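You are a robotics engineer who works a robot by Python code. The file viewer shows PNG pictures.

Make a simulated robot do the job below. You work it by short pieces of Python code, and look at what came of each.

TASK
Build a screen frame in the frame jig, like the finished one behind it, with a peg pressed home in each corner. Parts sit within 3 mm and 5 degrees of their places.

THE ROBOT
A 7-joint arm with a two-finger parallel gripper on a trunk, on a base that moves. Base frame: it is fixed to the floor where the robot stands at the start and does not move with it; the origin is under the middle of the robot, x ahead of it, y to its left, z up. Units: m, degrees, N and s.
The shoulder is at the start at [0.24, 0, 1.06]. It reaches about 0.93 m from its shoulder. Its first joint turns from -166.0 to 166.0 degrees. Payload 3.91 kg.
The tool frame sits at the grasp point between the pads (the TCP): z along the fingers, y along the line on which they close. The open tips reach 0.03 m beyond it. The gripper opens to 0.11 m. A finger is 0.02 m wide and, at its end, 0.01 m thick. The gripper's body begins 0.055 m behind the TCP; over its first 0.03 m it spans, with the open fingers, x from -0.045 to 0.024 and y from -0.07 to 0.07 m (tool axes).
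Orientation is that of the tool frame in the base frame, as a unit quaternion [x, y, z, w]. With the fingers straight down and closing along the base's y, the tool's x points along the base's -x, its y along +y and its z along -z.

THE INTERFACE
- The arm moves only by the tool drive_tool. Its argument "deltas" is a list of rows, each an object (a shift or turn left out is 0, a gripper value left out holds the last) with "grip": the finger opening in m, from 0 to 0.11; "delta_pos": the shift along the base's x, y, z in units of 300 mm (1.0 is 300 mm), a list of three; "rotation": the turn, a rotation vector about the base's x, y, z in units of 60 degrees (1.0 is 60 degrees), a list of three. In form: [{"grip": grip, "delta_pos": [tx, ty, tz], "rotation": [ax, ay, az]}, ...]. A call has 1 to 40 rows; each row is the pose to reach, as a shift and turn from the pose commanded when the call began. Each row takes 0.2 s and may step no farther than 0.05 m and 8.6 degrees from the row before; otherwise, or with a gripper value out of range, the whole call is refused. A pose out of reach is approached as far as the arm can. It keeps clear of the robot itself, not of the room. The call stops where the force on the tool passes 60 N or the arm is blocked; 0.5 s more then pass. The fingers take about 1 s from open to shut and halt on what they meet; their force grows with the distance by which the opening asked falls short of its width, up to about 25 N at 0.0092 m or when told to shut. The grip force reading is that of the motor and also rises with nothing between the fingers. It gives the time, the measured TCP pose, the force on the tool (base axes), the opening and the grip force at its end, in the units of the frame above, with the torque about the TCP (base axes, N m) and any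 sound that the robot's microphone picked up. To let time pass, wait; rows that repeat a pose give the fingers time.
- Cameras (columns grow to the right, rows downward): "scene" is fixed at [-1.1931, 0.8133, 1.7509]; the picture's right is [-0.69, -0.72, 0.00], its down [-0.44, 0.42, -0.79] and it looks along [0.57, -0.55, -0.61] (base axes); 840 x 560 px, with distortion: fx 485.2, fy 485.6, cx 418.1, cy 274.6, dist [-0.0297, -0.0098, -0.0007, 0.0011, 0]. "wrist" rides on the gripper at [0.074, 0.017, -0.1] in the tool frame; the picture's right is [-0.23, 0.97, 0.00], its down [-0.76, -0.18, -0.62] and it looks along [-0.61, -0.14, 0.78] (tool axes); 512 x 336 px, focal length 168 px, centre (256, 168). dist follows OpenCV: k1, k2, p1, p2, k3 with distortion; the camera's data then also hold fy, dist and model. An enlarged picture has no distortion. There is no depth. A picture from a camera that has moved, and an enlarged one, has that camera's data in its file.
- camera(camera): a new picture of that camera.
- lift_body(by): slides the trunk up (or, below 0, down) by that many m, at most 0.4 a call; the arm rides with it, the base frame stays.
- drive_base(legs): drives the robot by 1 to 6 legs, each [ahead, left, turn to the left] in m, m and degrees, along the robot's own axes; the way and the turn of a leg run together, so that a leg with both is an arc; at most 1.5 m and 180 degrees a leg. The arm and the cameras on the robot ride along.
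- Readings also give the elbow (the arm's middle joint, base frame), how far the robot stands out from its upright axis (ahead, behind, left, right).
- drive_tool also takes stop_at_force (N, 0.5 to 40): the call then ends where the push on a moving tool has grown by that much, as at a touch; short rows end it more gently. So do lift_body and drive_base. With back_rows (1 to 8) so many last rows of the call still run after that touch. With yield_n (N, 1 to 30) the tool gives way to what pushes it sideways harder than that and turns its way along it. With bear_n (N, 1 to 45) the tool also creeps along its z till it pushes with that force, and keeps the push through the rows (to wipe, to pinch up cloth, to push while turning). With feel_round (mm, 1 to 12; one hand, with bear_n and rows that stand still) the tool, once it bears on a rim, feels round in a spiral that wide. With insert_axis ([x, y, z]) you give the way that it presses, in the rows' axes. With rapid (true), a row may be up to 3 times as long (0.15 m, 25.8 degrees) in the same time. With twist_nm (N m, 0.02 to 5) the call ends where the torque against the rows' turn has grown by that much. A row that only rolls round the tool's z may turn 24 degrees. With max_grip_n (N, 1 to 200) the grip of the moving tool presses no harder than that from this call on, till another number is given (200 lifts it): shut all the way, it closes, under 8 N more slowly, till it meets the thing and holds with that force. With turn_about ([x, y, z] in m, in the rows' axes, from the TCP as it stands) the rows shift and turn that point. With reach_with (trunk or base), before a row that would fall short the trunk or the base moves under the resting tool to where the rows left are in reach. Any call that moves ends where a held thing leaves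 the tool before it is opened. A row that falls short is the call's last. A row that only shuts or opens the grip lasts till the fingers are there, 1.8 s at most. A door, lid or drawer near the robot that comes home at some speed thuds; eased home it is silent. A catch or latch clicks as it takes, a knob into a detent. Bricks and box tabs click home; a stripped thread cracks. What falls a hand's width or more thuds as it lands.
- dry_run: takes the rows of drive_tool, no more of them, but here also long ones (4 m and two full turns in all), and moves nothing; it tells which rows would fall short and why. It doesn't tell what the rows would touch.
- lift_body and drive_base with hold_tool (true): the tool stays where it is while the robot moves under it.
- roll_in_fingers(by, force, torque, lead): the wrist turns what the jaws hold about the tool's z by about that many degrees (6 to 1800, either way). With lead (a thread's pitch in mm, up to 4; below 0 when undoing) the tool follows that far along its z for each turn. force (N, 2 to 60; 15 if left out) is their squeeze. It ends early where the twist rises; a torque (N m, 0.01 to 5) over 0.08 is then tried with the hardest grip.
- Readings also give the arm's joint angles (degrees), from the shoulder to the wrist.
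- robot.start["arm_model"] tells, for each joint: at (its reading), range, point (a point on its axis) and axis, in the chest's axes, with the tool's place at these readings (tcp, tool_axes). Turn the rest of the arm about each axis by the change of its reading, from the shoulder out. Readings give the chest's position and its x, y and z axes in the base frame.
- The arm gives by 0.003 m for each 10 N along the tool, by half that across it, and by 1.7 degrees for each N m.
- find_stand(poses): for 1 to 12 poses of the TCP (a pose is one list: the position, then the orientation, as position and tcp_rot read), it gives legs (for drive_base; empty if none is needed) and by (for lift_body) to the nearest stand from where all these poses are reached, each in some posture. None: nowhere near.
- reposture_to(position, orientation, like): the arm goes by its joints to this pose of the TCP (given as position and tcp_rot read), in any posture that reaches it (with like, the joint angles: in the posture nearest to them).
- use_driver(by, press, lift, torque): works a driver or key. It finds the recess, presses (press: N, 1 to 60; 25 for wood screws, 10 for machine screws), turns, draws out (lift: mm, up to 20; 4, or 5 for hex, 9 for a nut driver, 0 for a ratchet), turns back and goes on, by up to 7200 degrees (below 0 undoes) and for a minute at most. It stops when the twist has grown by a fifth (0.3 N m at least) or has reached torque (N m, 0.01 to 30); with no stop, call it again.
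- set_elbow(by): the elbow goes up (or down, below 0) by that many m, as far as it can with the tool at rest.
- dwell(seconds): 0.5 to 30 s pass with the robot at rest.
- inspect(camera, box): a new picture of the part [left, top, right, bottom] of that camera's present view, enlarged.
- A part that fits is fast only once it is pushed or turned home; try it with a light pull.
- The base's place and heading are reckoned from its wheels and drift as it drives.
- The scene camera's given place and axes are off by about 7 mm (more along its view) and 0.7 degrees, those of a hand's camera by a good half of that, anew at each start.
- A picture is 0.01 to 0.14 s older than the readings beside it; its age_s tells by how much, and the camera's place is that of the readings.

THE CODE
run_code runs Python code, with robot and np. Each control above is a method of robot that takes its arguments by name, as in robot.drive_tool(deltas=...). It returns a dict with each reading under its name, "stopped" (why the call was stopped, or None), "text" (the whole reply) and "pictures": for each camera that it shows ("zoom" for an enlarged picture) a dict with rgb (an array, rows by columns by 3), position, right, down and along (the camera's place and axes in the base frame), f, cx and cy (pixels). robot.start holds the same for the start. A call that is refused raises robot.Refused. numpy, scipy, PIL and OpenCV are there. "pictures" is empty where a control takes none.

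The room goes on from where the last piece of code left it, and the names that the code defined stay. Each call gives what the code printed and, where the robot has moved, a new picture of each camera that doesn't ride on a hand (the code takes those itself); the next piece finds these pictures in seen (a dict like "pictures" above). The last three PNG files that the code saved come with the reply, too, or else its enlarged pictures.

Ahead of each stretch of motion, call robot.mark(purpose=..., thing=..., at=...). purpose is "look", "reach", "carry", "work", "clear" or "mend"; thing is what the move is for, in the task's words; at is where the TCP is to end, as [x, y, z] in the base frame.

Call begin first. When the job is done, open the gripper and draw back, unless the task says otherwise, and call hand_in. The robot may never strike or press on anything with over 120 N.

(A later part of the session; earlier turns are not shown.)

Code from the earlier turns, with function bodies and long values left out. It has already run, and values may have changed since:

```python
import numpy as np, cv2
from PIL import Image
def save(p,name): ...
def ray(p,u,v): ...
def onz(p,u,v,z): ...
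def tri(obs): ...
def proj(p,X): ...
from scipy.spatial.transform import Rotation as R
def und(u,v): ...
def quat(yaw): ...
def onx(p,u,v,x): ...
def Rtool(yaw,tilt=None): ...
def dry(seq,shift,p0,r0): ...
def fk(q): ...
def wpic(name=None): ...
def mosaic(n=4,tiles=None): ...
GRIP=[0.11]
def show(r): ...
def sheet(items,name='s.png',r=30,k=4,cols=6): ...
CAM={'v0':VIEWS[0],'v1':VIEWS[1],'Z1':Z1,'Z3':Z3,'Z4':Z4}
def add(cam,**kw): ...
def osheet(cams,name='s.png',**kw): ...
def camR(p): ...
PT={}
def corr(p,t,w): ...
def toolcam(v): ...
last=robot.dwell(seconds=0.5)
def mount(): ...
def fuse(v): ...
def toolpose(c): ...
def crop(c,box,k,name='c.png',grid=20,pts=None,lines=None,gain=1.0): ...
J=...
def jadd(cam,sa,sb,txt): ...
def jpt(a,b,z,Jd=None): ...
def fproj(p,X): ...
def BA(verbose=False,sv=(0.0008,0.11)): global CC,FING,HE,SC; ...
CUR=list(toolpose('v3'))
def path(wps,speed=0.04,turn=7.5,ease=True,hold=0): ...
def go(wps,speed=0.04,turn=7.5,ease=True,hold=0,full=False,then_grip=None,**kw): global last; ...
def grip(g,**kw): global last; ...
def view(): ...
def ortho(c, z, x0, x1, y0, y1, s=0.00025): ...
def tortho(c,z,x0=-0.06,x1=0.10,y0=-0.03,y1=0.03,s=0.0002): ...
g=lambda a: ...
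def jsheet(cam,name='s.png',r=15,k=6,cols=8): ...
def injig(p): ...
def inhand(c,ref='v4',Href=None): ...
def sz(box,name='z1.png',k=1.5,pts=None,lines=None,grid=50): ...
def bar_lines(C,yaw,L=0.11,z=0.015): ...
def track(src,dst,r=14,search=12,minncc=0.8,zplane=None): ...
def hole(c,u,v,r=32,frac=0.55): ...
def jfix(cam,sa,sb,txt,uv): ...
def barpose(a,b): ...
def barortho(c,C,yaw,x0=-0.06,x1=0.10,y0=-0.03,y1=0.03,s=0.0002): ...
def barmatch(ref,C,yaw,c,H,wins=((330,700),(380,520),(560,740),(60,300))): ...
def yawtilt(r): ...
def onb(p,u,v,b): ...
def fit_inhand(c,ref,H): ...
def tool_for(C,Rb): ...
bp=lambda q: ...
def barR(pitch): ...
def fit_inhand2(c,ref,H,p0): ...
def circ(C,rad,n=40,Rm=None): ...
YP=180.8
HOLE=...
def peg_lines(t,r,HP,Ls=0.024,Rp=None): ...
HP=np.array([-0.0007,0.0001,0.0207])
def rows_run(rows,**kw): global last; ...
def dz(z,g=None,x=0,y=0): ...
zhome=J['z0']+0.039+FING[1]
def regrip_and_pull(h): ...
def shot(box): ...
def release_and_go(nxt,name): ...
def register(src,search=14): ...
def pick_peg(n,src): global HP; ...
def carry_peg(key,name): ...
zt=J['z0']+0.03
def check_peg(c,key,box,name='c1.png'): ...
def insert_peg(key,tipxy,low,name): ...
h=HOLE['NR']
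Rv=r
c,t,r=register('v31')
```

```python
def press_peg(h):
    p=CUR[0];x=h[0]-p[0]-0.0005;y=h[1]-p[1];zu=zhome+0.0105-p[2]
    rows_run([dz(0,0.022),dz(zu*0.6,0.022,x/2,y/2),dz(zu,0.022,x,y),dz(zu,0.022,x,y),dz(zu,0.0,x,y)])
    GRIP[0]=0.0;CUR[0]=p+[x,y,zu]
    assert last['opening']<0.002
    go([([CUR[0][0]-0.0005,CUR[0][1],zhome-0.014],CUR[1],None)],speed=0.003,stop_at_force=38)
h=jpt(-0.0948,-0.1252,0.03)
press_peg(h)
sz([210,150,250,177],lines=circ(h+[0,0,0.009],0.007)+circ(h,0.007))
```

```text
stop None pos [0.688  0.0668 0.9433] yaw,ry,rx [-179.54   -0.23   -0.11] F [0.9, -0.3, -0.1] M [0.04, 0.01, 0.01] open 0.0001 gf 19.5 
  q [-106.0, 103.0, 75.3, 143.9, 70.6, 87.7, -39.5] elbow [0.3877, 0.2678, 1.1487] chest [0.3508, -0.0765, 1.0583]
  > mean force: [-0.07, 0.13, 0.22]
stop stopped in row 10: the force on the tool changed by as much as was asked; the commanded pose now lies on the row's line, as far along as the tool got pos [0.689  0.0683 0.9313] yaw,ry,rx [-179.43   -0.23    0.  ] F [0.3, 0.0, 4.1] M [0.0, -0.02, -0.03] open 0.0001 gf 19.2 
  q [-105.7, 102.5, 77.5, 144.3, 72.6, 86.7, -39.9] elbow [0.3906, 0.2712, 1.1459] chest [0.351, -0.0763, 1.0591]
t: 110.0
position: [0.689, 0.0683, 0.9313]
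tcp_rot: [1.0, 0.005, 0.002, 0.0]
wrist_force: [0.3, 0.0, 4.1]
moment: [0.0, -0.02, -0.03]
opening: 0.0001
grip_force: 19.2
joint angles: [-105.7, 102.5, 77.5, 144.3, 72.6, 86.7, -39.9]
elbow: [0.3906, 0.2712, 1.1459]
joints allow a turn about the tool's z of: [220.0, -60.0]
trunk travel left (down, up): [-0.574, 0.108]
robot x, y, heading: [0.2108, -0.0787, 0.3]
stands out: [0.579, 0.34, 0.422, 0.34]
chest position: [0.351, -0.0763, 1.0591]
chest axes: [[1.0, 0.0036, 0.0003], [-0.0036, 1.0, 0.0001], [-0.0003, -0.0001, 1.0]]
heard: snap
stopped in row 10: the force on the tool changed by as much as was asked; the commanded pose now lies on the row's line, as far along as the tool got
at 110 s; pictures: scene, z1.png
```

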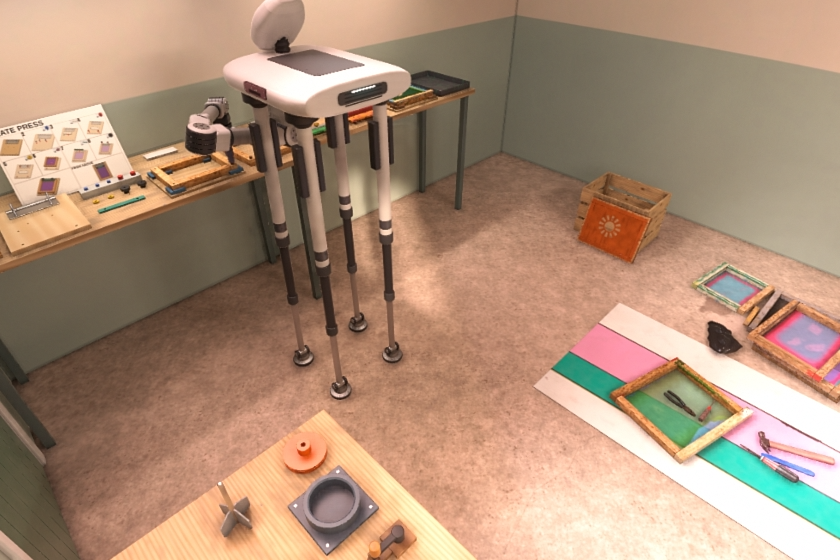

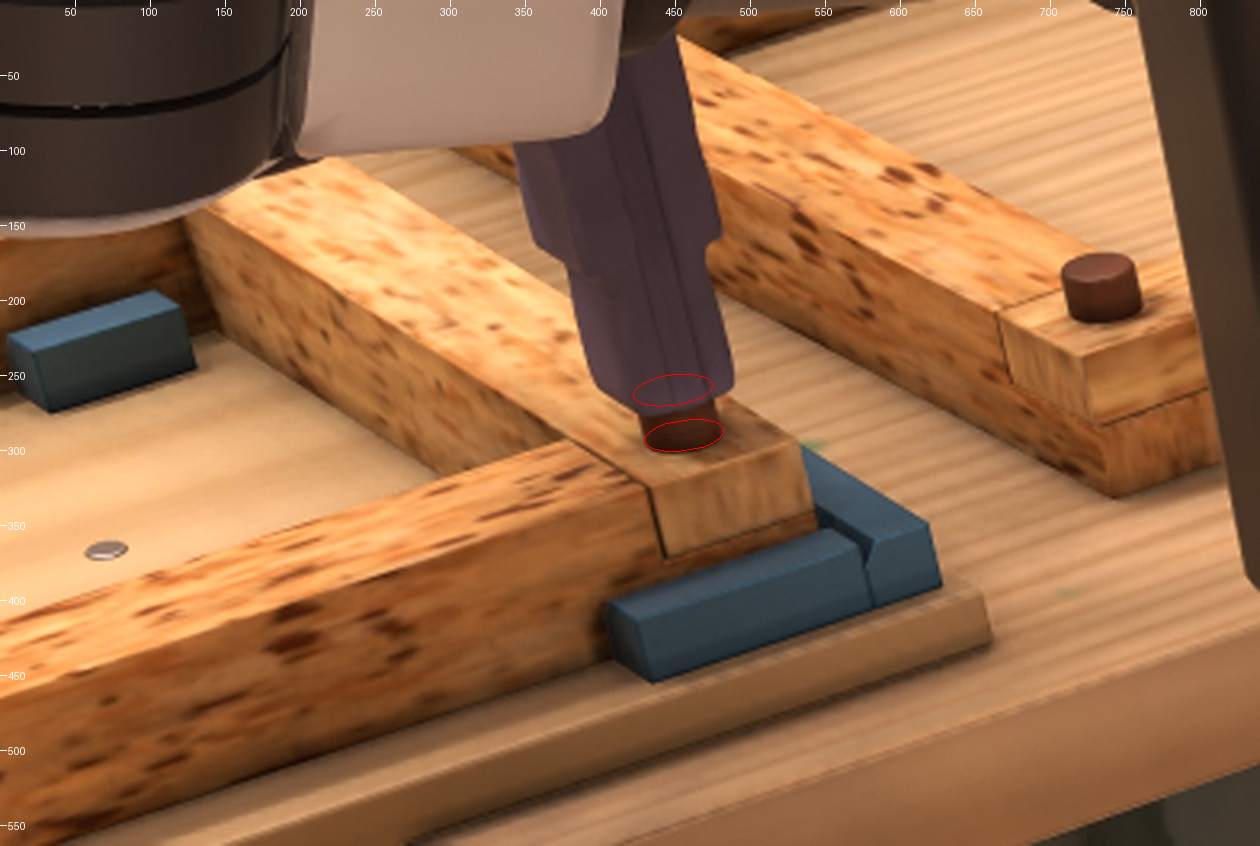

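```python
c,t,r=register('v32')
CUR[0]=np.array([0.3*h[0]+0.7*t[0],0.3*h[1]+0.7*t[1],t[2]-max(last['wrist_force'][2],0)*0.0003])
def pull_check(h,box):
    regrip_and_pull(h)
    s0=shot(box)
    rows_run([dz(0.0012),dz(0.0025),dz(0.0025),dz(0.0025)],stop_at_force=6)
    s1=shot(box);u,v=proj(corr(s0,SC[:3],SC[3:]),h).astype(int)
    cut=lambda s:np.asarray(Image.fromarray(s['rgb']).crop((u-130,v-110,u+130,v+130)))
    Image.fromarray(np.hstack([cut(s0),cut(s1)])).resize((1300,600),Image.BICUBIC).save('c1.png')
pull_check(h,[210,150,250,177])
```

```text
v33
tracked 12 of 12
cost 213.9 HE t(tool) mm [ 1.87   -2.0357  3.302 ] rot [ 0.2115  0.019  -0.0938] finger [0.0098 0.0287 0.0007]
v32 [-0.4  0.9 -0. ] [-0.02 -0.    0.04]
v33 [1.  0.1 0.1] [ 0.02 -0.02  0.09]
jig {'cx': 0.7813, 'cy': 0.1923, 'phi': 0.0157, 'z0': 0.8638, 'Ai': 0.1105, 'Bi': 0.1405, 'w': 0.0139, 'h': 0.0128, 'c': 0.0029, 'd': 0.0047, 'Ae0': 0.0656, 'Bs0': 0.0956, 'Ii': 0.0794, 'I0': 0.0701, 'I1': 0.1} phi deg 0.9 sd [0.2 0.2 0.7 1.7]
big res [('v0', 'blkNL', [2.0, -0.6]), ('v1', 'tRf', [0.5, -2.6]), ('v9', '-1,1:Ae0,Bi,0', [-2.2, -1.4]), ('v12', '1,1:Ii-w,I1,0', [2.0, 0.1]), ('v26', '1,-1:Ai+w,Bi+w,h', [0.7, 2.1]), ('v30', '-1,1:Ai+w,Bi+w,h', [2.2, 0.1]), ('v32', '-1,-1:Ae0,Bi+w,h', [1.5, 2.2])]
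[0.6885 0.0666 0.9315] [180.53  -0.27  -0.08]
stop None pos [0.6856 0.066  0.9243] yaw,ry,rx [-179.54   -0.23   -0.11] F [-0.1, 0.6, -0.6] M [0.03, 0.02, -0.02] open 0.0126 gf 25.0 
  q [-106.1, 102.2, 78.5, 145.1, 73.7, 86.2, -40.1] elbow [0.3839, 0.2677, 1.1414] chest [0.3512, -0.0762, 1.0594]
  > mean force: [-0.39, -0.11, 0.11]
stop None pos [0.6854 0.0661 0.9269] yaw,ry,rx [-179.54   -0.23   -0.11] F [-0.1, 0.5, -2.4] M [-0.02, 0.0, -0.02] open 0.0126 gf 25.4 
  q [-106.1, 102.2, 78.2, 145.0, 73.4, 86.4, -40.0] elbow [0.3839, 0.2677, 1.1414] chest [0.3514, -0.0762, 1.0594]
  > mean force: [0.36, 0.76, -2.34]
at 114 s; pictures: scene, c1.png
```

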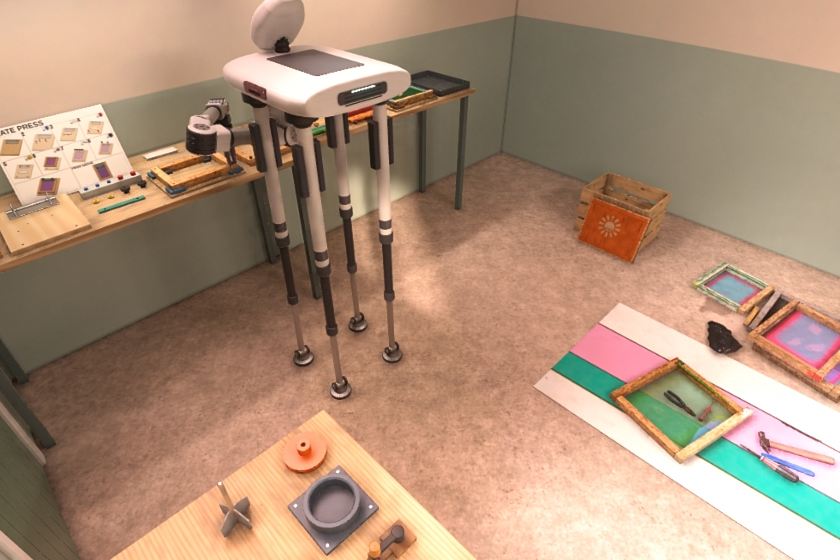

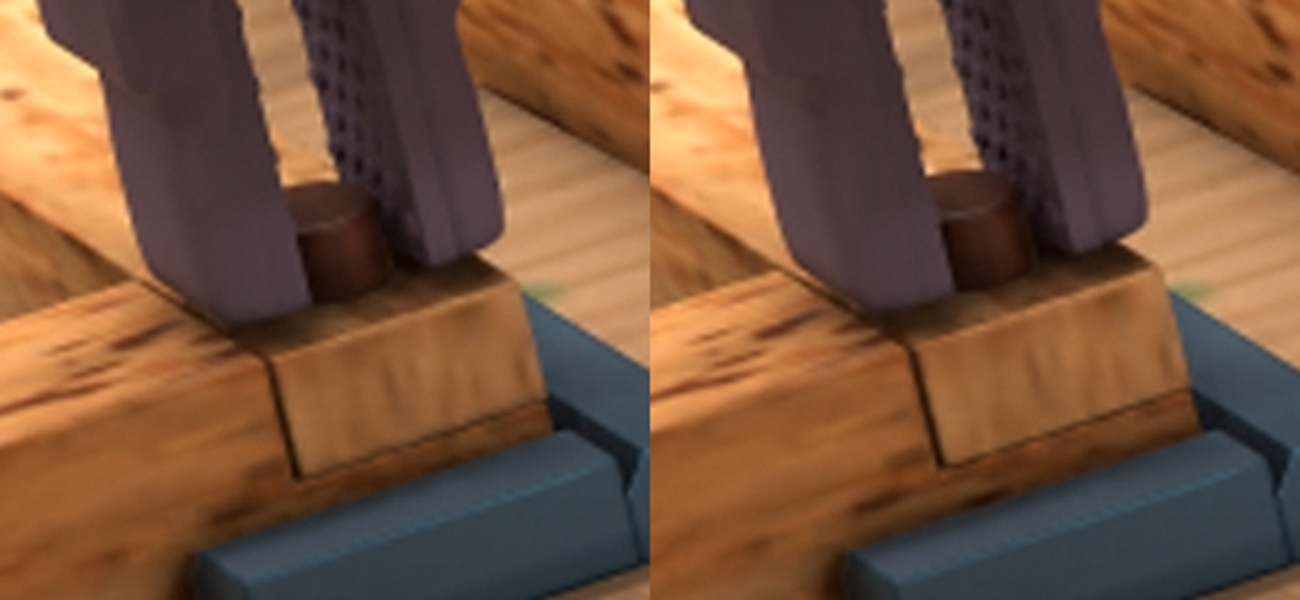

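```python
release_and_go('p3','third peg')
c=view();track('v28',c,minncc=0.88,search=16);BA()
t,r=toolpose(c);print(t,yawtilt(r),'peg in tool',r.inv().apply(PT['p3']-t))
L=[]
for n in ('p3','p4'): L+=circ(PT[n],0.007)
crop(c,(500,250,1700,850),1,'c1.png',grid=100,lines=L,gain=0.8)
```

```text
stop None pos [0.686  0.0661 0.9238] yaw,ry,rx [-179.54   -0.23   -0.11] F [-0.8, -0.8, 0.7] M [-0.01, -0.01, 0.03] open 0.0297 gf 0.0 
  q [-106.1, 102.1, 78.6, 145.1, 73.8, 86.2, -40.0] elbow [0.3857, 0.2718, 1.1391] chest [0.3512, -0.0763, 1.0594]
stop None pos [ 1.0308 -0.1428  0.9305] yaw,ry,rx [-179.08    0.35    0.23] F [0.4, 0.2, -0.3] M [0.0, -0.01, -0.02] open 0.0297 gf 0.0 
  q [-34.3, 105.1, 96.2, 82.2, 74.1, 86.5, -47.3] elbow [0.7554, 0.0939, 1.1469] chest [0.3513, -0.0763, 1.0594]
v34
tracked 2 of 6
cost 214.4 HE t(tool) mm [ 1.8588 -2.0412  3.3005] rot [ 0.2121  0.0213 -0.0964] finger [0.0098 0.0286 0.0007]
v33 [1.  0.1 0.1] [ 0.02 -0.02  0.09]
v34 [ 0.4 -0.1  0.2] [0.01 0.01 0.  ]
jig {'cx': 0.7813, 'cy': 0.1923, 'phi': 0.0157, 'z0': 0.8638, 'Ai': 0.1105, 'Bi': 0.1405, 'w': 0.0139, 'h': 0.0128, 'c': 0.0029, 'd': 0.0047, 'Ae0': 0.0656, 'Bs0': 0.0956, 'Ii': 0.0794, 'I0': 0.0701, 'I1': 0.1} phi deg 0.9 sd [0.2 0.2 0.7 1.7]
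big res [('v0', 'blkNL', [2.0, -0.6]), ('v1', 'tRf', [0.5, -2.6]), ('v9', '-1,1:Ae0,Bi,0', [-2.2, -1.4]), ('v12', '1,1:Ii-w,I1,0', [2.0, 0.1]), ('v26', '1,-1:Ai+w,Bi+w,h', [0.7, 2.1]), ('v30', '-1,1:Ai+w,Bi+w,h', [2.2, 0.1]), ('v32', '-1,-1:Ae0,Bi+w,h', [1.5, 2.2])]
[ 1.0302 -0.1441  0.9308] [180.95   0.3    0.21] peg in tool [ 0.0016 -0.      0.0405]
at 118 s; pictures: scene, c1.png
```

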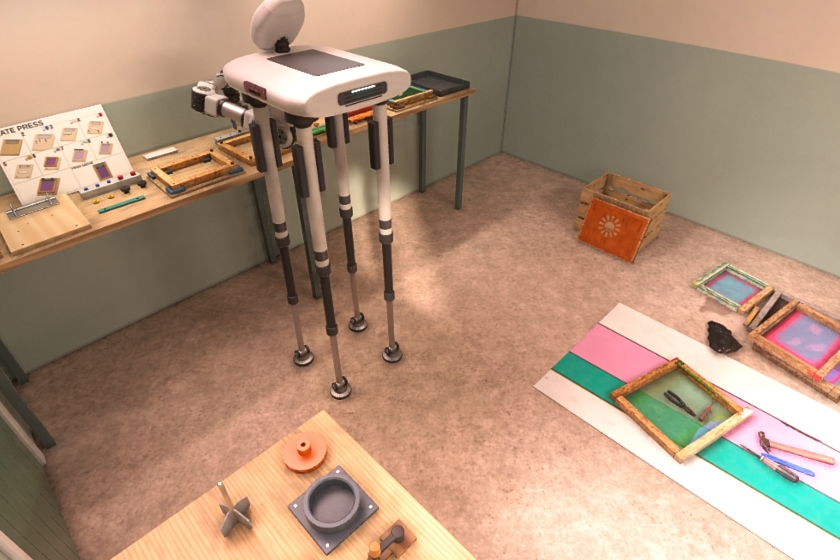

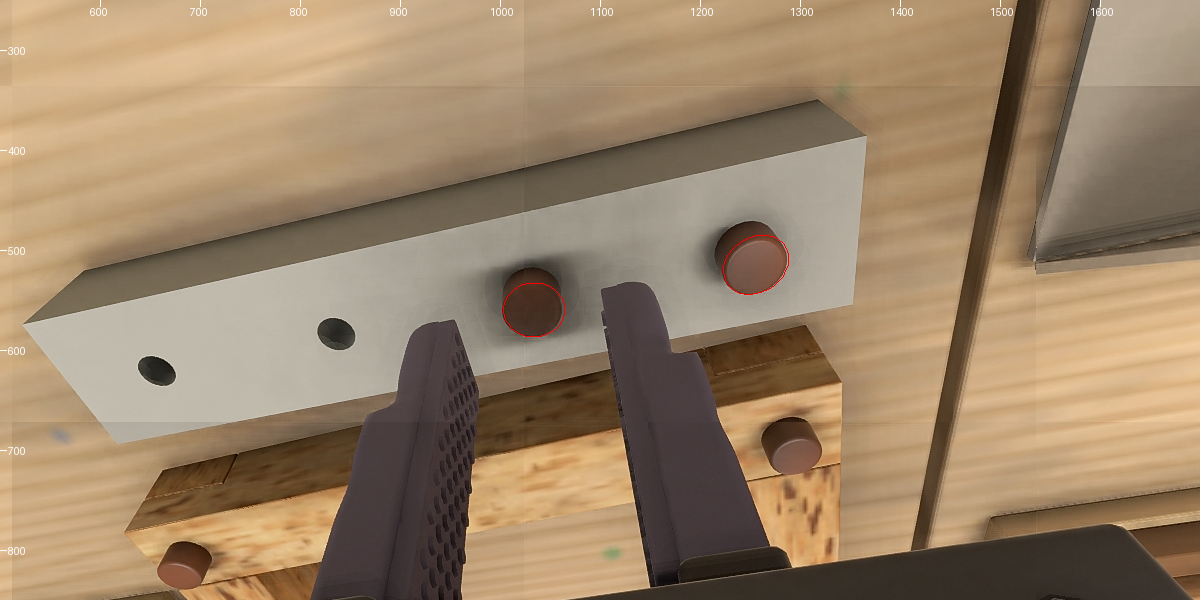

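```python
add('v34',blkFL=(523,574),blkFR=(1367,386),blkNR=(1352,554),blkNL=(618,694))
import io,contextlib
def quiet(f,*a,**k):
    with contextlib.redirect_stdout(io.StringIO()): return f(*a,**k)
quiet(BA);t,r=toolpose('v34')
def blend(t,r,w=0.5):
    CUR[:]=[CUR[0]*(1-w)+t*w,R.from_rotvec((r*CUR[1].inv()).as_rotvec()*w)*CUR[1]]
blend(t,r)
def register(src,search=14,w=1.0):
    c=view();track(src,c,minncc=0.88,search=search);quiet(BA)
    t,r=toolpose(c);print(t,yawtilt(r));blend(t,r,w);return c,t,r
def pick_peg(n,src):
    global HP
    zg=PT['blkFL'][2]+0.0018+FING[1]
    go([([PT[n][0],PT[n][1],zg],Rtool(YP),0.027)],speed=0.01)
    assert not last['stopped'] and abs(last['wrist_force'][2])<4
    grip(0.0);assert 0.011<last['opening']<0.015
    c,t,r=register(src,w=0.5)
    HP=r.inv().apply(PT[n]-t);print('peg top in tool',HP);HP[1]=0.0001
    return t,r
HOLE['NL']=jpt(-0.0953,0.1244,0.03)
t,r=pick_peg('p3','v34')
carry_peg('NL','third peg to the near left corner')
c=view()
```

```text
stop None pos [ 1.0292 -0.1421  0.9112] yaw,ry,rx [-178.97    0.     -0.  ] F [0.3, 0.3, -0.6] M [0.04, 0.02, 0.0] open 0.0276 gf 0.1 
  q [-34.5, 103.9, 97.2, 82.9, 75.3, 84.9, -47.6] elbow [0.757, 0.0918, 1.1433] chest [0.3512, -0.0762, 1.0594]
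stop None pos [ 1.0292 -0.142   0.9113] yaw,ry,rx [-178.97    0.     -0.  ] F [0.2, 0.2, -0.4] M [0.05, -0.02, 0.02] open 0.0126 gf 25.3 
  q [-34.5, 103.9, 97.2, 82.9, 75.3, 84.9, -47.6] elbow [0.7598, 0.0949, 1.1421] chest [0.3513, -0.0763, 1.0594]
v35
tracked 3 of 4
[ 1.0301 -0.1432  0.9134] [181.03   0.03   0.05]
peg top in tool [0.0014 0.0007 0.0231]
every row is in reach
stop None pos [0.6842 0.3143 0.9551] yaw,ry,rx [-178.97    0.     -0.  ] F [0.0, -0.8, -0.7] M [-0.04, -0.01, 0.0] open 0.0126 gf 24.7 
  q [-115.8, 101.7, 82.6, 110.8, 76.6, 92.7, 3.1] elbow [0.3288, 0.258, 1.1345] chest [0.3512, -0.0763, 1.0589]
v36
at 126 s; pictures: scene
```

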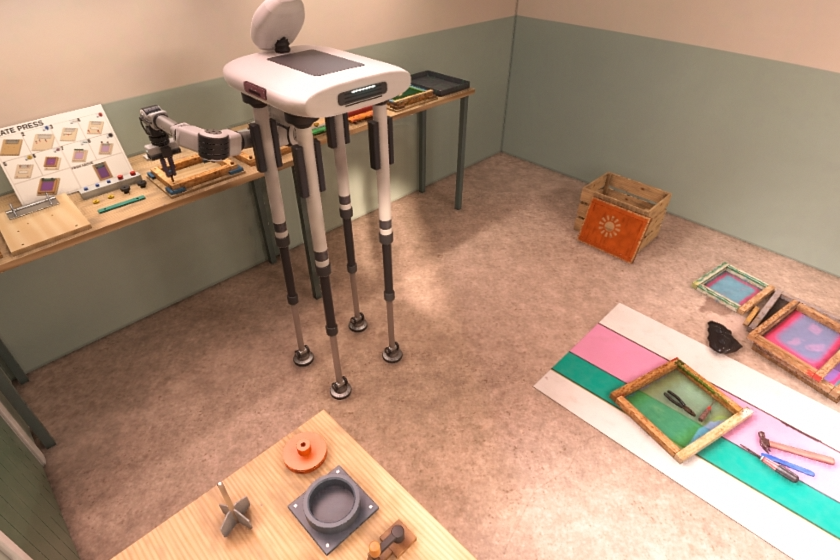

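View /workdir/runs/start0/view36.jpg

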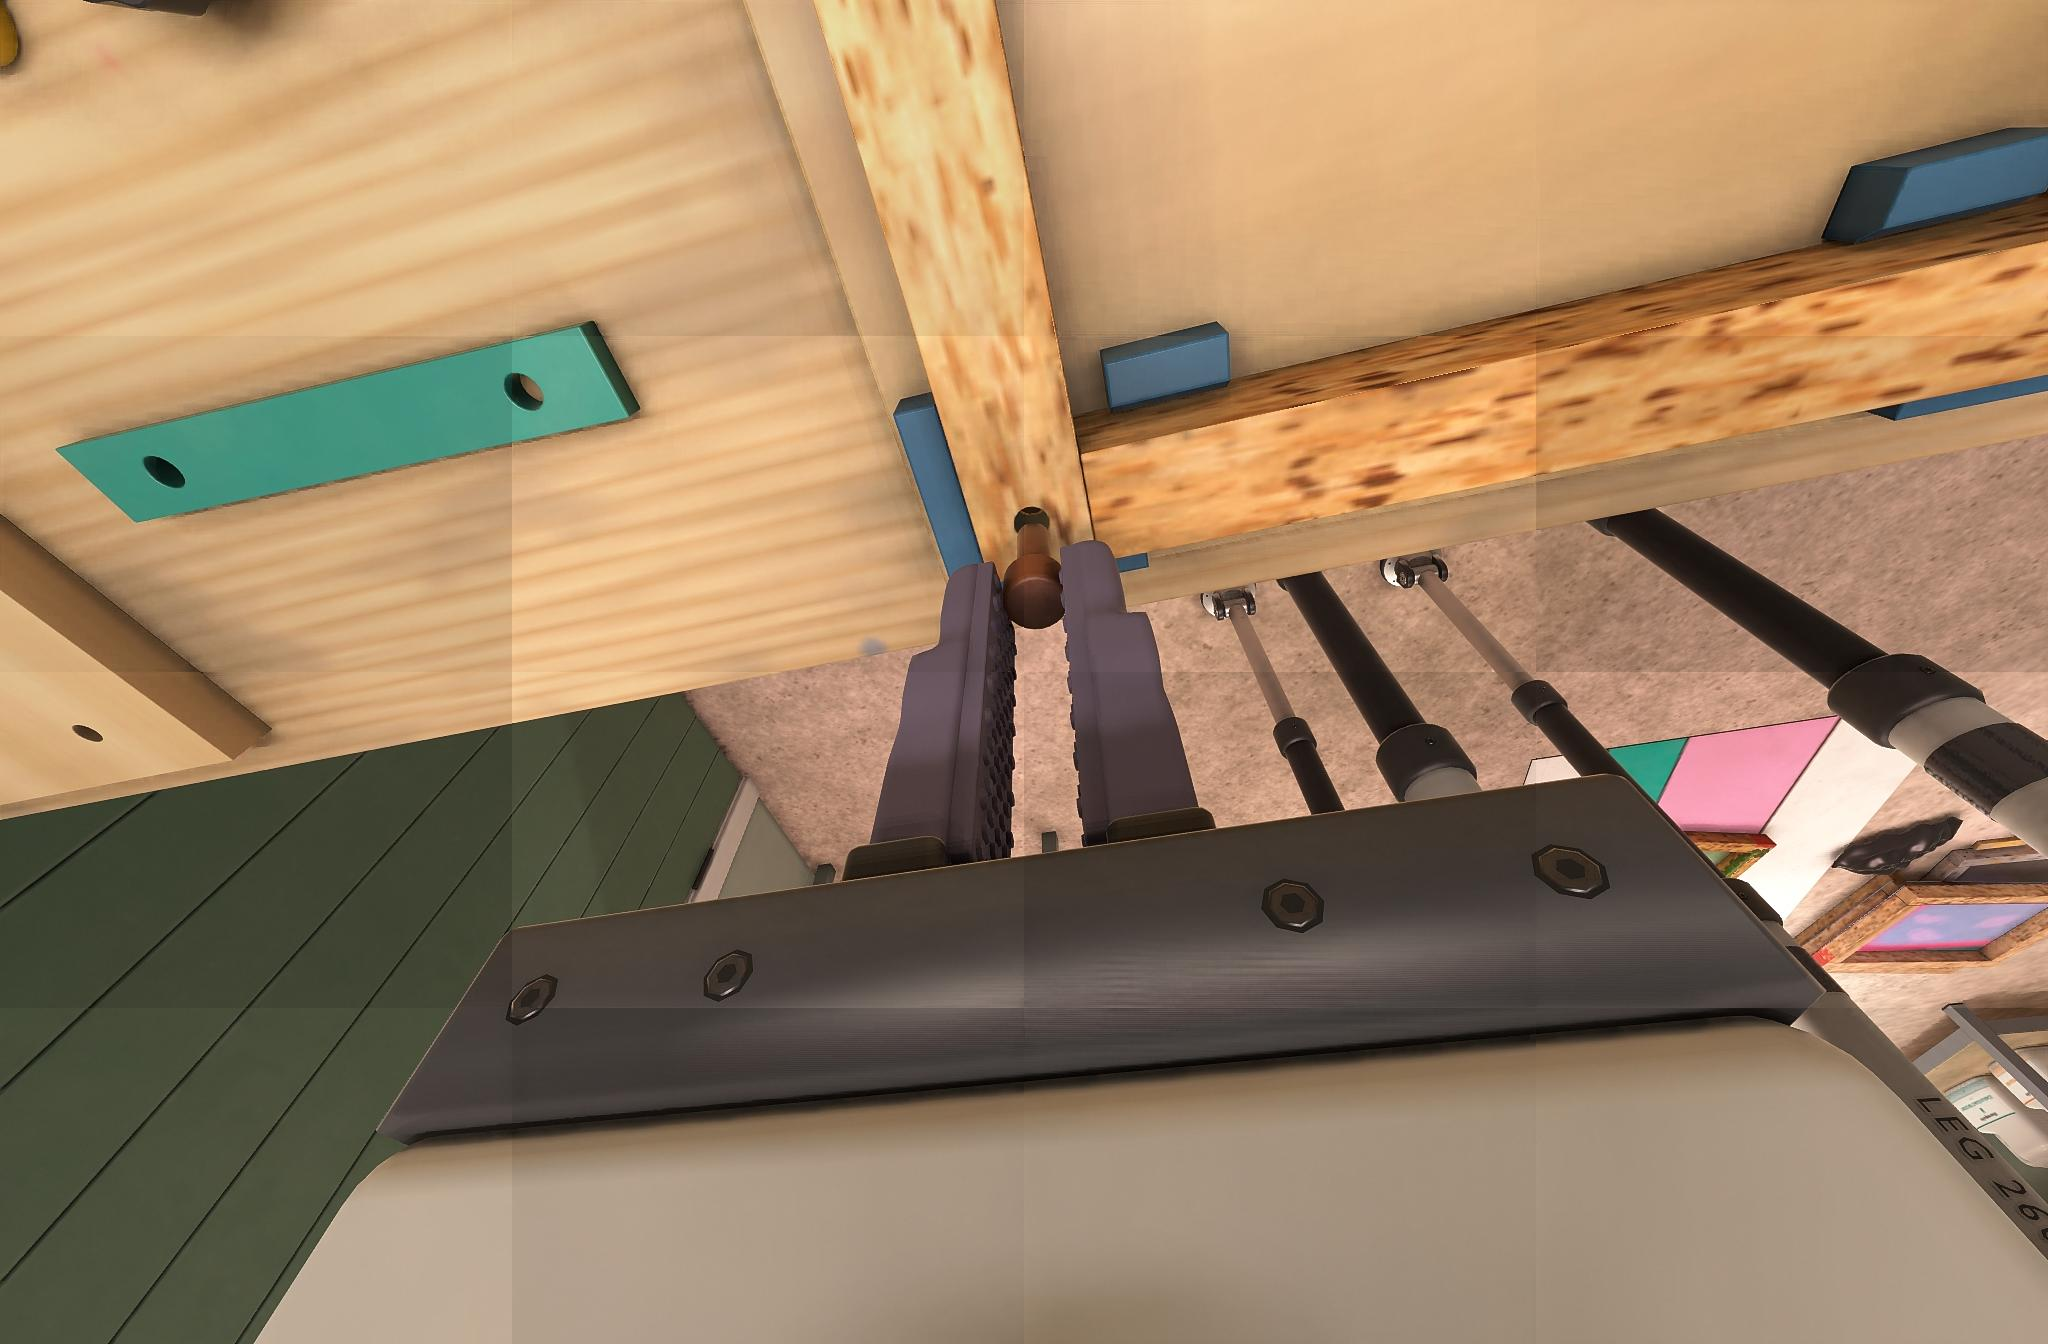

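```python
add('v36',t2=(164,472),t3=(582,326),t4=(629,416))
jadd('v36',-1,1,"Ae0,Bi+w,h:893,414;Ae0,Bi+w,0:901,398;Ii-w,I0,0:1217,321;Ii-w,I0,h:1228,333;Ii-c,I0,h:1229,381;Ii-c,I1,h:1111,409;Ai+w,Bs0,h:1148,567")
jadd('v36',-1,-1,"Ii-w,I0,0:1852,166;Ii,I0,0:1822,238;Ai+w,Bs0,h:1895,420")
BA();t,r=toolpose('v36');print(t,yawtilt(r),'booked',CUR[0])
HOLE['NL']=onz(CC['v36'],1031.5,522,J['z0']+0.03);print(injig(HOLE['NL']))
check_peg('v36','NL',[152,166,192,193])
```

```text
cost 223.4 HE t(tool) mm [ 1.866  -2.0357  3.31  ] rot [ 0.2103  0.0217 -0.1033] finger [0.0098 0.0287 0.0007]
v35 [ 0.3  0.4 -1.2] [-0.01  0.   -0.03]
v36 [-0.1 -0.5  0.3] [ 0.02 -0.05 -0.01]
jig {'cx': 0.7813, 'cy': 0.1923, 'phi': 0.0159, 'z0': 0.8638, 'Ai': 0.1105, 'Bi': 0.1405, 'w': 0.0139, 'h': 0.0128, 'c': 0.0029, 'd': 0.0047, 'Ae0': 0.0656, 'Bs0': 0.0956, 'Ii': 0.0794, 'I0': 0.0701, 'I1': 0.1} phi deg 0.91 sd [0.2 0.2 0.6 1.7]
big res [('v0', 'blkNL', [2.0, -0.6]), ('v1', 'tRf', [0.5, -2.5]), ('v9', '-1,1:Ae0,Bi,0', [-2.3, -1.4]), ('v12', '1,1:Ii-w,I1,0', [2.0, 0.1]), ('v26', '1,-1:Ai+w,Bi+w,h', [0.7, 2.1]), ('v30', '-1,1:Ai+w,Bi+w,h', [2.2, 0.0]), ('v32', '-1,-1:Ae0,Bi+w,h', [1.5, 2.2])]
[0.6839 0.3148 0.9558] [180.97   0.     0.09] booked [0.6826 0.3153 0.9589]
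[-0.0945  0.1247  0.03  ]
hole in tool [ 0.0009 -0.0006  0.062 ] HP [0.0014 0.0001 0.0231]
at 126 s; pictures: c1.png
```

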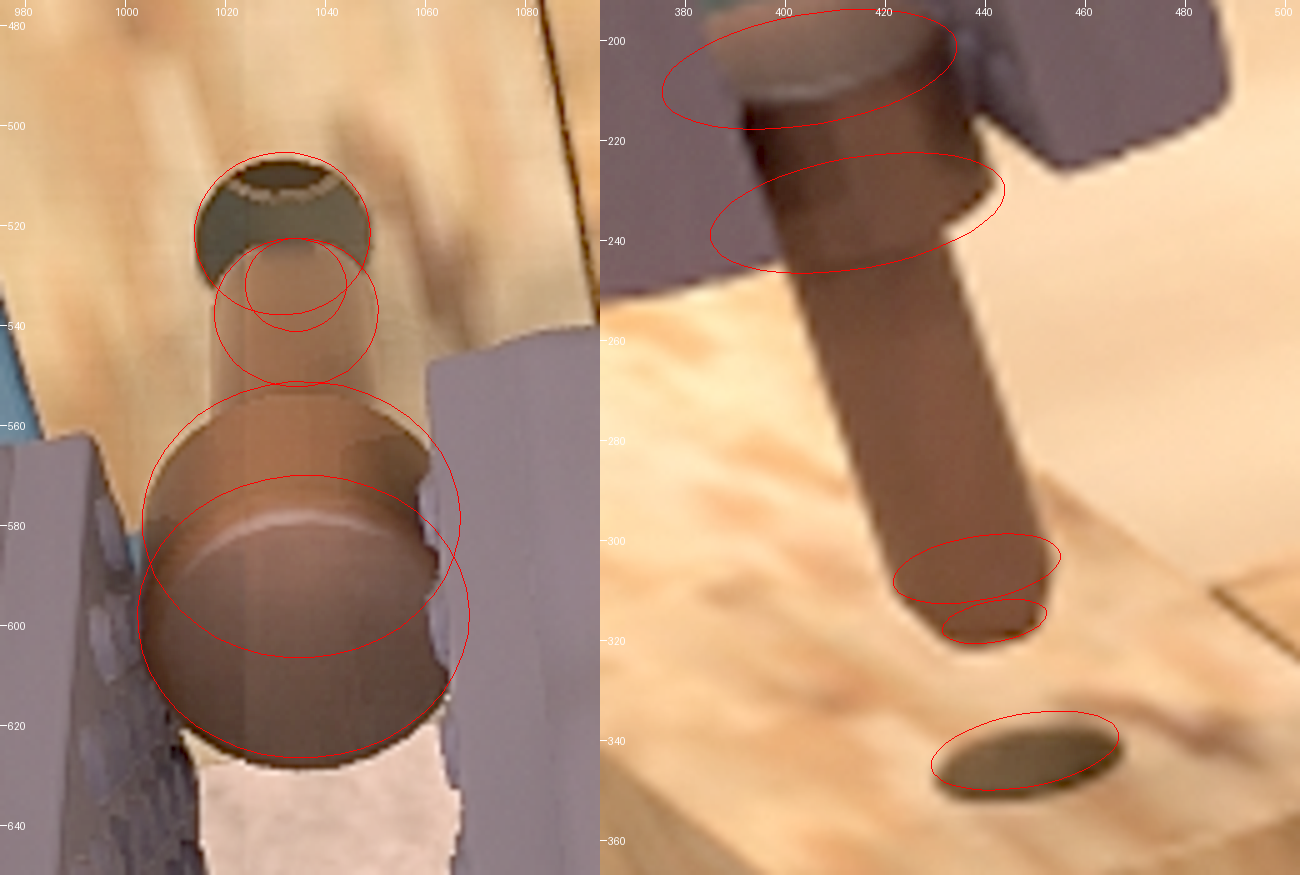

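```python
CUR[:]=[t,r]
h=HOLE['NL']
robot.mark(purpose='work',thing='press the third peg home in the near left corner',at=[float(h[0]),float(h[1]),float(zhome)])
go([(t+[-0.0001,0.0003,-0.005],r,None),(t+[-0.0003,0.0003,-0.027],r,None)],speed=0.0045,stop_at_force=10)
c,t,r=register('v36')
print('tip',injig(t+r.apply([0.0012,-0.0001,HP[2]+0.032])))
sz([152,166,192,193],lines=circ(h+[0,0,0.009],0.007)+circ(h+[0,0,0.015],0.007))
```

```text
stop None pos [0.6825 0.3164 0.9331] yaw,ry,rx [-178.97   -0.11    0.  ] F [1.6, -1.0, 6.5] M [-0.08, -0.1, -0.01] open 0.0126 gf 24.9 
  q [-115.9, 100.1, 84.8, 111.6, 78.7, 91.0, 3.1] elbow [0.3264, 0.2596, 1.1264] chest [0.3511, -0.0766, 1.059]
v37
tracked 11 of 13
[0.6832 0.3157 0.9342] [180.91  -0.15  -0.01]
tip [-0.0947  0.125   0.0153]
at 128 s; pictures: scene, z1.png
```

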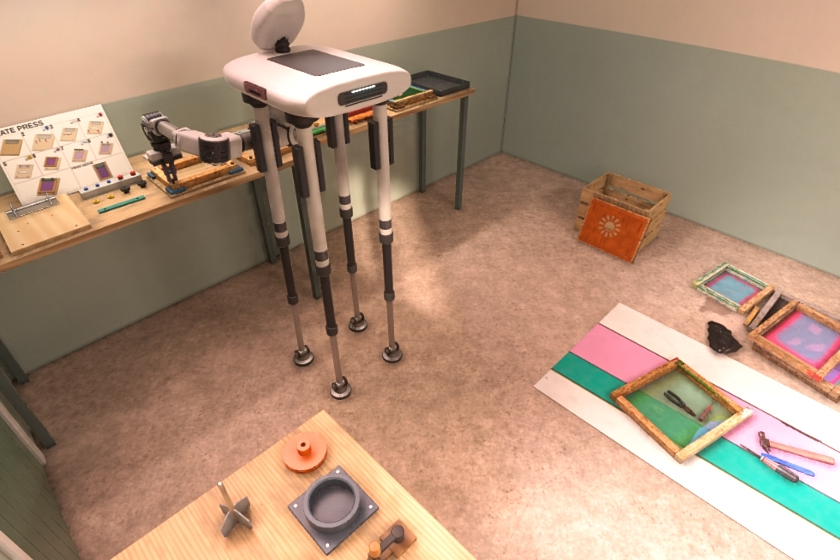

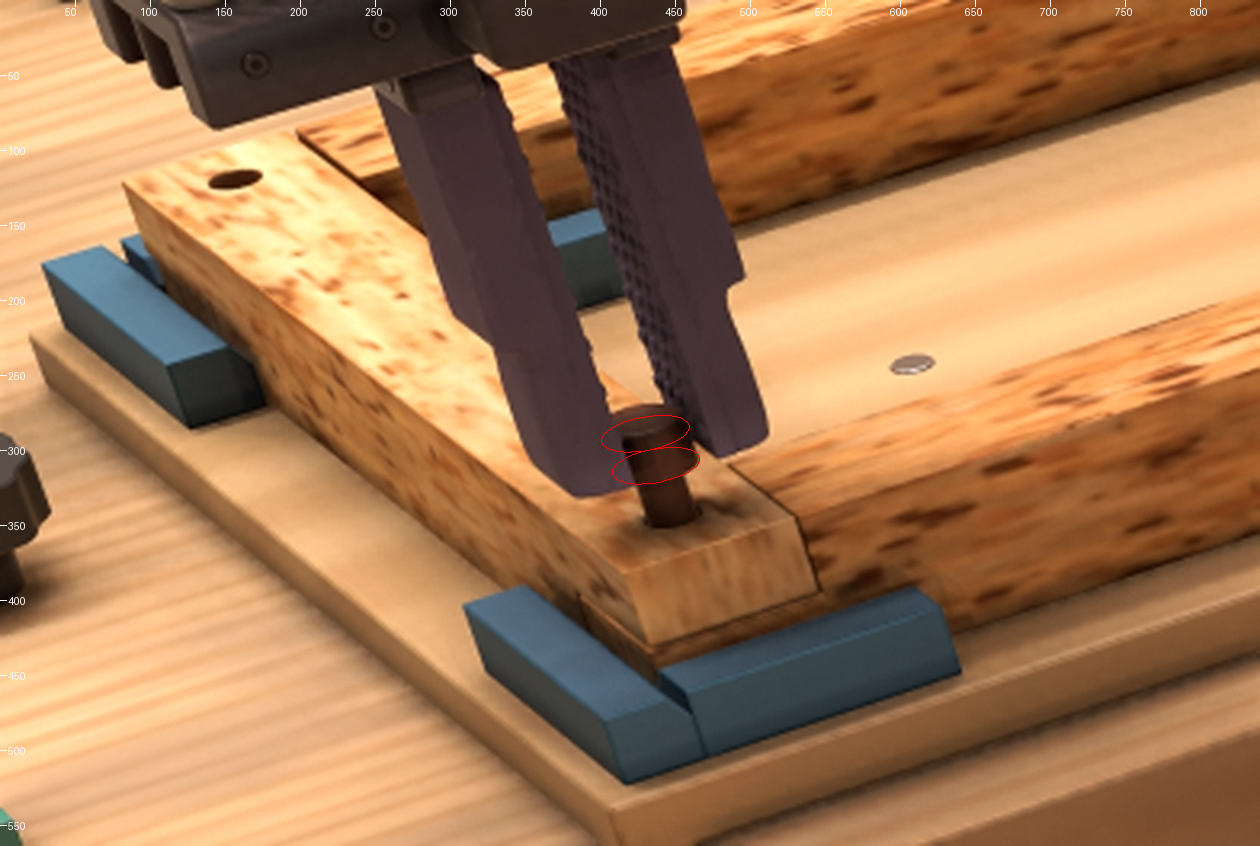

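```python
CUR[0]=CUR[0]-[0,0,0.0022]
def press_peg(h,proud):
    p=CUR[0];x=h[0]-p[0]-0.0005;y=h[1]-p[1];zu=zhome+proud+0.0035-p[2]
    rows_run([dz(0,0.022),dz(zu*0.6,0.022,x/2,y/2),dz(zu,0.022,x,y),dz(zu,0.022,x,y),dz(zu,0.0,x,y)])
    GRIP[0]=0.0;CUR[0]=p+[x,y,zu]
    assert last['opening']<0.002
    go([([CUR[0][0]-0.0005,CUR[0][1],zhome-0.014],CUR[1],None)],speed=0.003,stop_at_force=38)
press_peg(h,0.008)
sz([152,166,192,193],lines=circ(h+[0,0,0.009],0.007)+circ(h,0.007))
```

```text
stop None pos [0.6852 0.3155 0.9406] yaw,ry,rx [-178.85   -0.23    0.  ] F [-0.3, -0.2, 0.8] M [-0.01, -0.01, -0.01] open 0.0002 gf 19.8 
  q [-115.9, 100.7, 83.9, 111.3, 77.8, 91.5, 3.1] elbow [0.3262, 0.2581, 1.1294] chest [0.3513, -0.0762, 1.0589]
  > mean force: [0.12, 0.13, 0.3]
stop None pos [0.6842 0.3151 0.9299] yaw,ry,rx [-179.08   -0.57    0.35] F [-1.2, -0.6, 34.8] M [0.01, 0.0, 0.03] open 0.0002 gf 19.4 
  q [-116.0, 99.7, 85.2, 111.9, 79.4, 90.3, 2.9] elbow [0.326, 0.2587, 1.1189] chest [0.3502, -0.0776, 1.0587]
heard: snap
at 132 s; pictures: scene, z1.png
```

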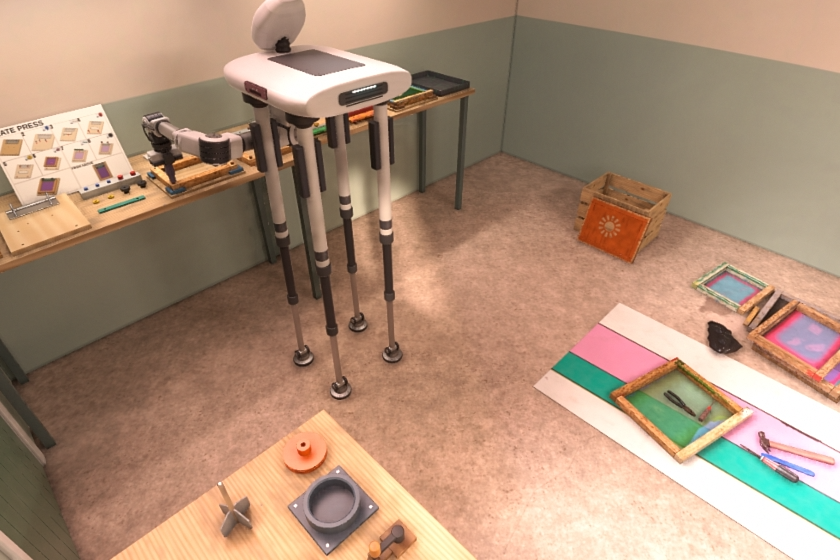

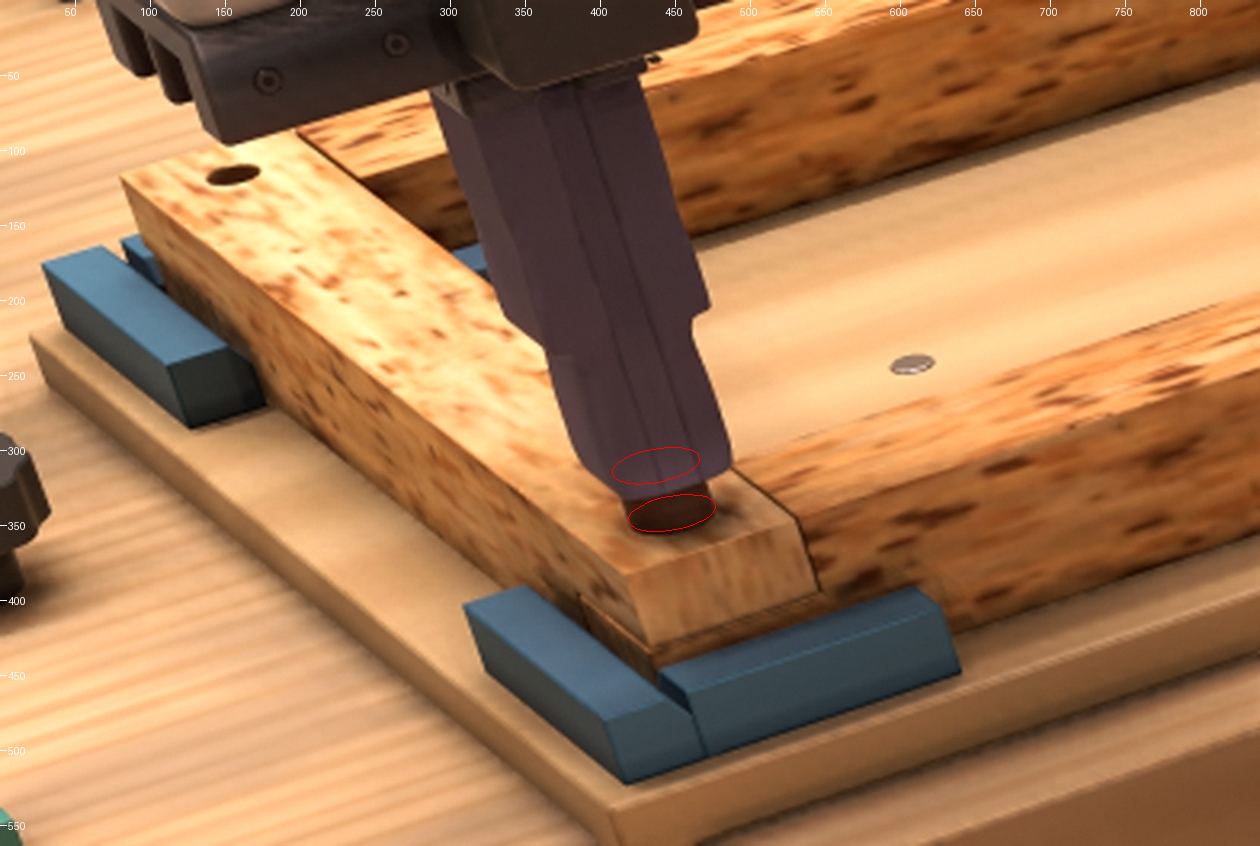

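```python
CUR[0]=CUR[0]+[0.0008,0,-0.001]
pull_check(h,[152,166,192,193])
```

```text
stop None pos [0.682  0.3162 0.924 ] yaw,ry,rx [-179.08   -0.     -0.34] F [0.0, 0.5, 0.1] M [0.01, -0.01, 0.03] open 0.0127 gf 25.0 
  q [-116.0, 99.5, 85.8, 111.8, 79.3, 90.3, 3.0] elbow [0.3264, 0.258, 1.1191] chest [0.3502, -0.0765, 1.0586]
  > mean force: [0.04, 0.21, -0.01]
stop None pos [0.6836 0.3159 0.9254] yaw,ry,rx [-179.08    0.11   -0.34] F [-0.9, 0.4, -2.0] M [0.02, 0.0, -0.04] open 0.0127 gf 24.5 
  q [-115.9, 99.7, 85.7, 111.8, 79.2, 90.4, 2.9] elbow [0.3262, 0.2564, 1.1229] chest [0.3503, -0.0765, 1.0586]
  > mean force: [-0.43, 0.29, -2.8]
at 136 s; pictures: scene, c1.png
```

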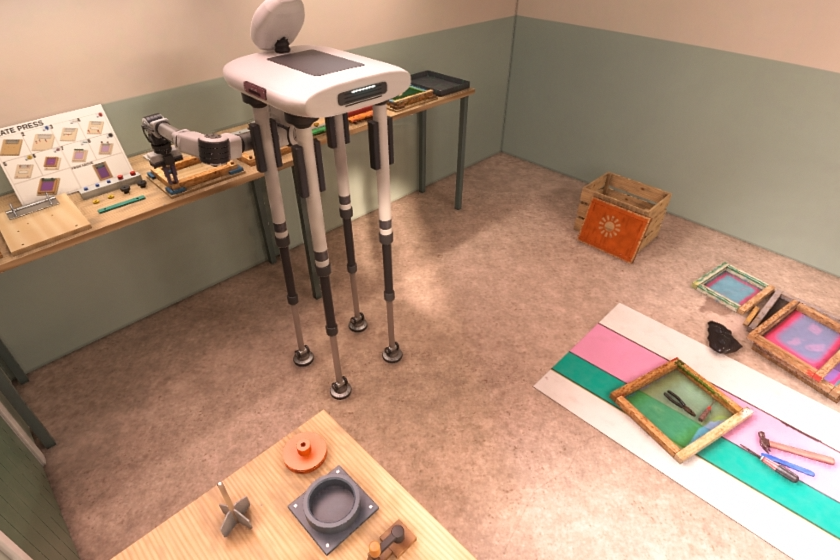

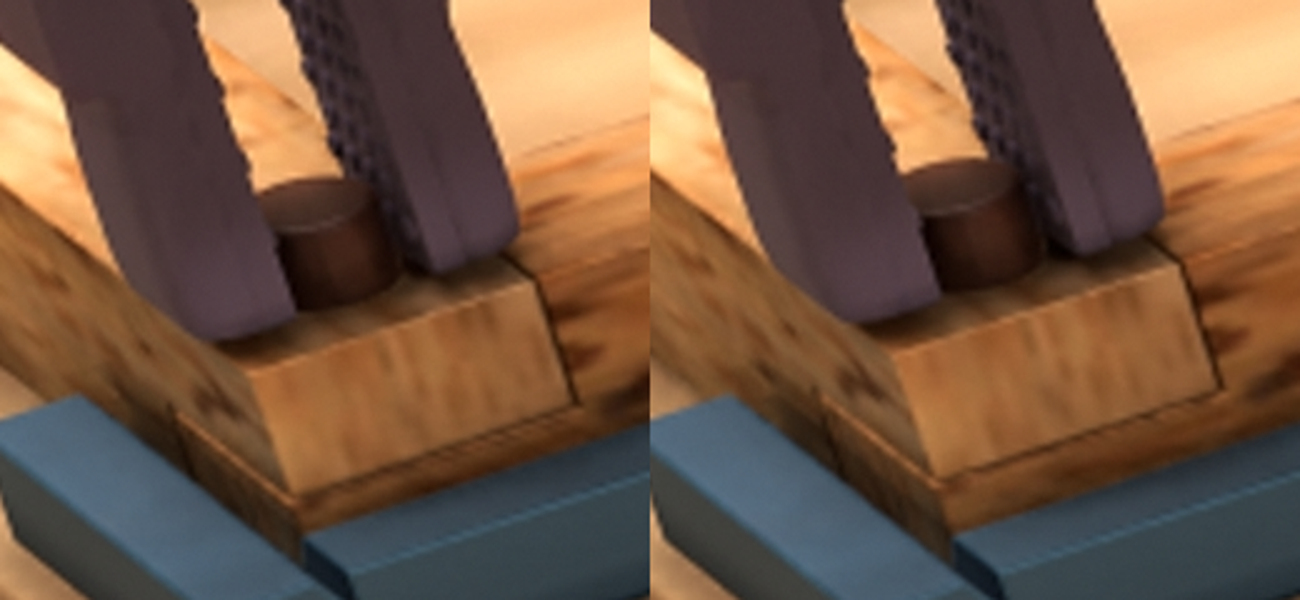

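```python
release_and_go('p4','fourth peg')
c=view();print(CUR[0])
L=circ(PT['p4'],0.007)
crop(c,(300,250,1500,850),1,'c1.png',grid=100,lines=L,gain=0.8,pts=[PT[n] for n in('blkFL','blkFR','blkNR','blkNL')])
print([proj(CC[c],PT[n]).round(0) for n in('blkFL','blkFR','blkNR','blkNL')])
```

```text
stop None pos [0.6838 0.317  0.9233] yaw,ry,rx [-179.08    0.11   -0.34] F [-0.5, -0.1, 0.6] M [0.01, -0.02, -0.01] open 0.0295 gf 0.0 
  q [-115.8, 99.6, 85.9, 111.8, 79.4, 90.3, 2.9] elbow [0.3274, 0.2592, 1.1215] chest [0.3503, -0.0765, 1.0586]
stop None pos [ 1.0291 -0.1941  0.9311] yaw,ry,rx [-179.08    0.23   -0.12] F [-0.1, -0.7, 0.5] M [0.0, 0.0, 0.01] open 0.0295 gf 0.0 
  q [-28.8, 104.8, 96.1, 80.5, 74.1, 86.6, -51.2] elbow [0.7722, 0.062, 1.1463] chest [0.3517, -0.0761, 1.0577]
v38
[ 1.0324 -0.1937  0.93  ]
[array([348., 608.]), array([1122.,  430.]), array([1143.,  585.]), array([462., 719.])]
at 142 s; pictures: scene, c1.png
```

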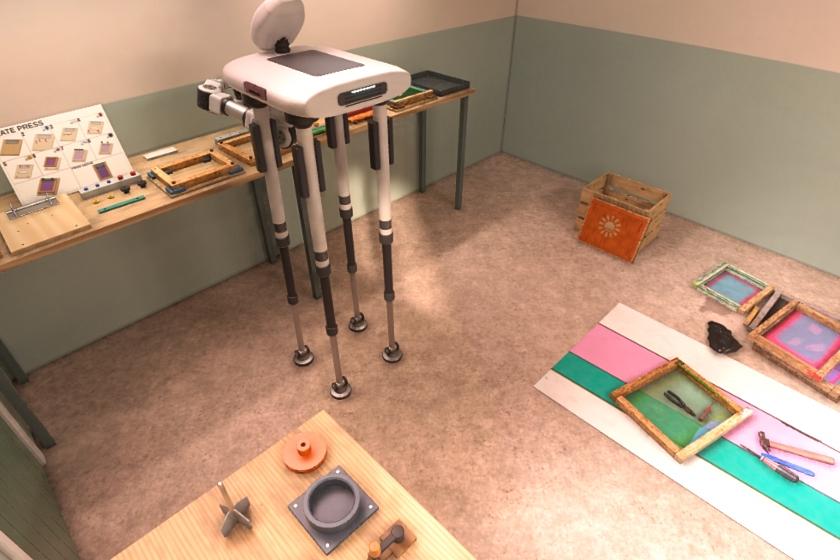

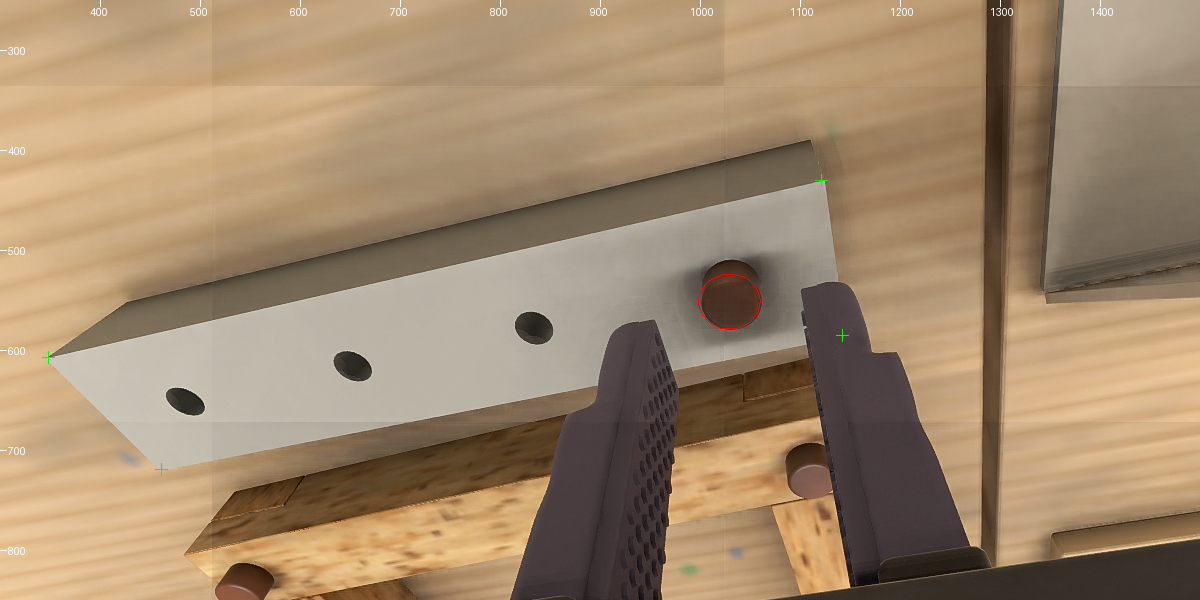

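```python
add('v38',blkFL=(348,608),blkFR=(1122,430),blkNL=(462,719)); quiet(BA); t,r=toolpose('v38'); print(t,yawtilt(r),CUR[0]); blend(t,r)
print(jpt(0.0953,0.1246,0.03))
t,r=toolpose('v38')
crop('v38',(900,450,1200,700),4,'c1.png',gain=0.8,lines=circ(PT['p4'],0.007))
```

```text
[ 1.0288 -0.1942  0.931 ] [180.86   0.28  -0.16] [ 1.0324 -0.1937  0.93  ]
[0.8746 0.3184 0.8938]
at 142 s; pictures: c1.png
```

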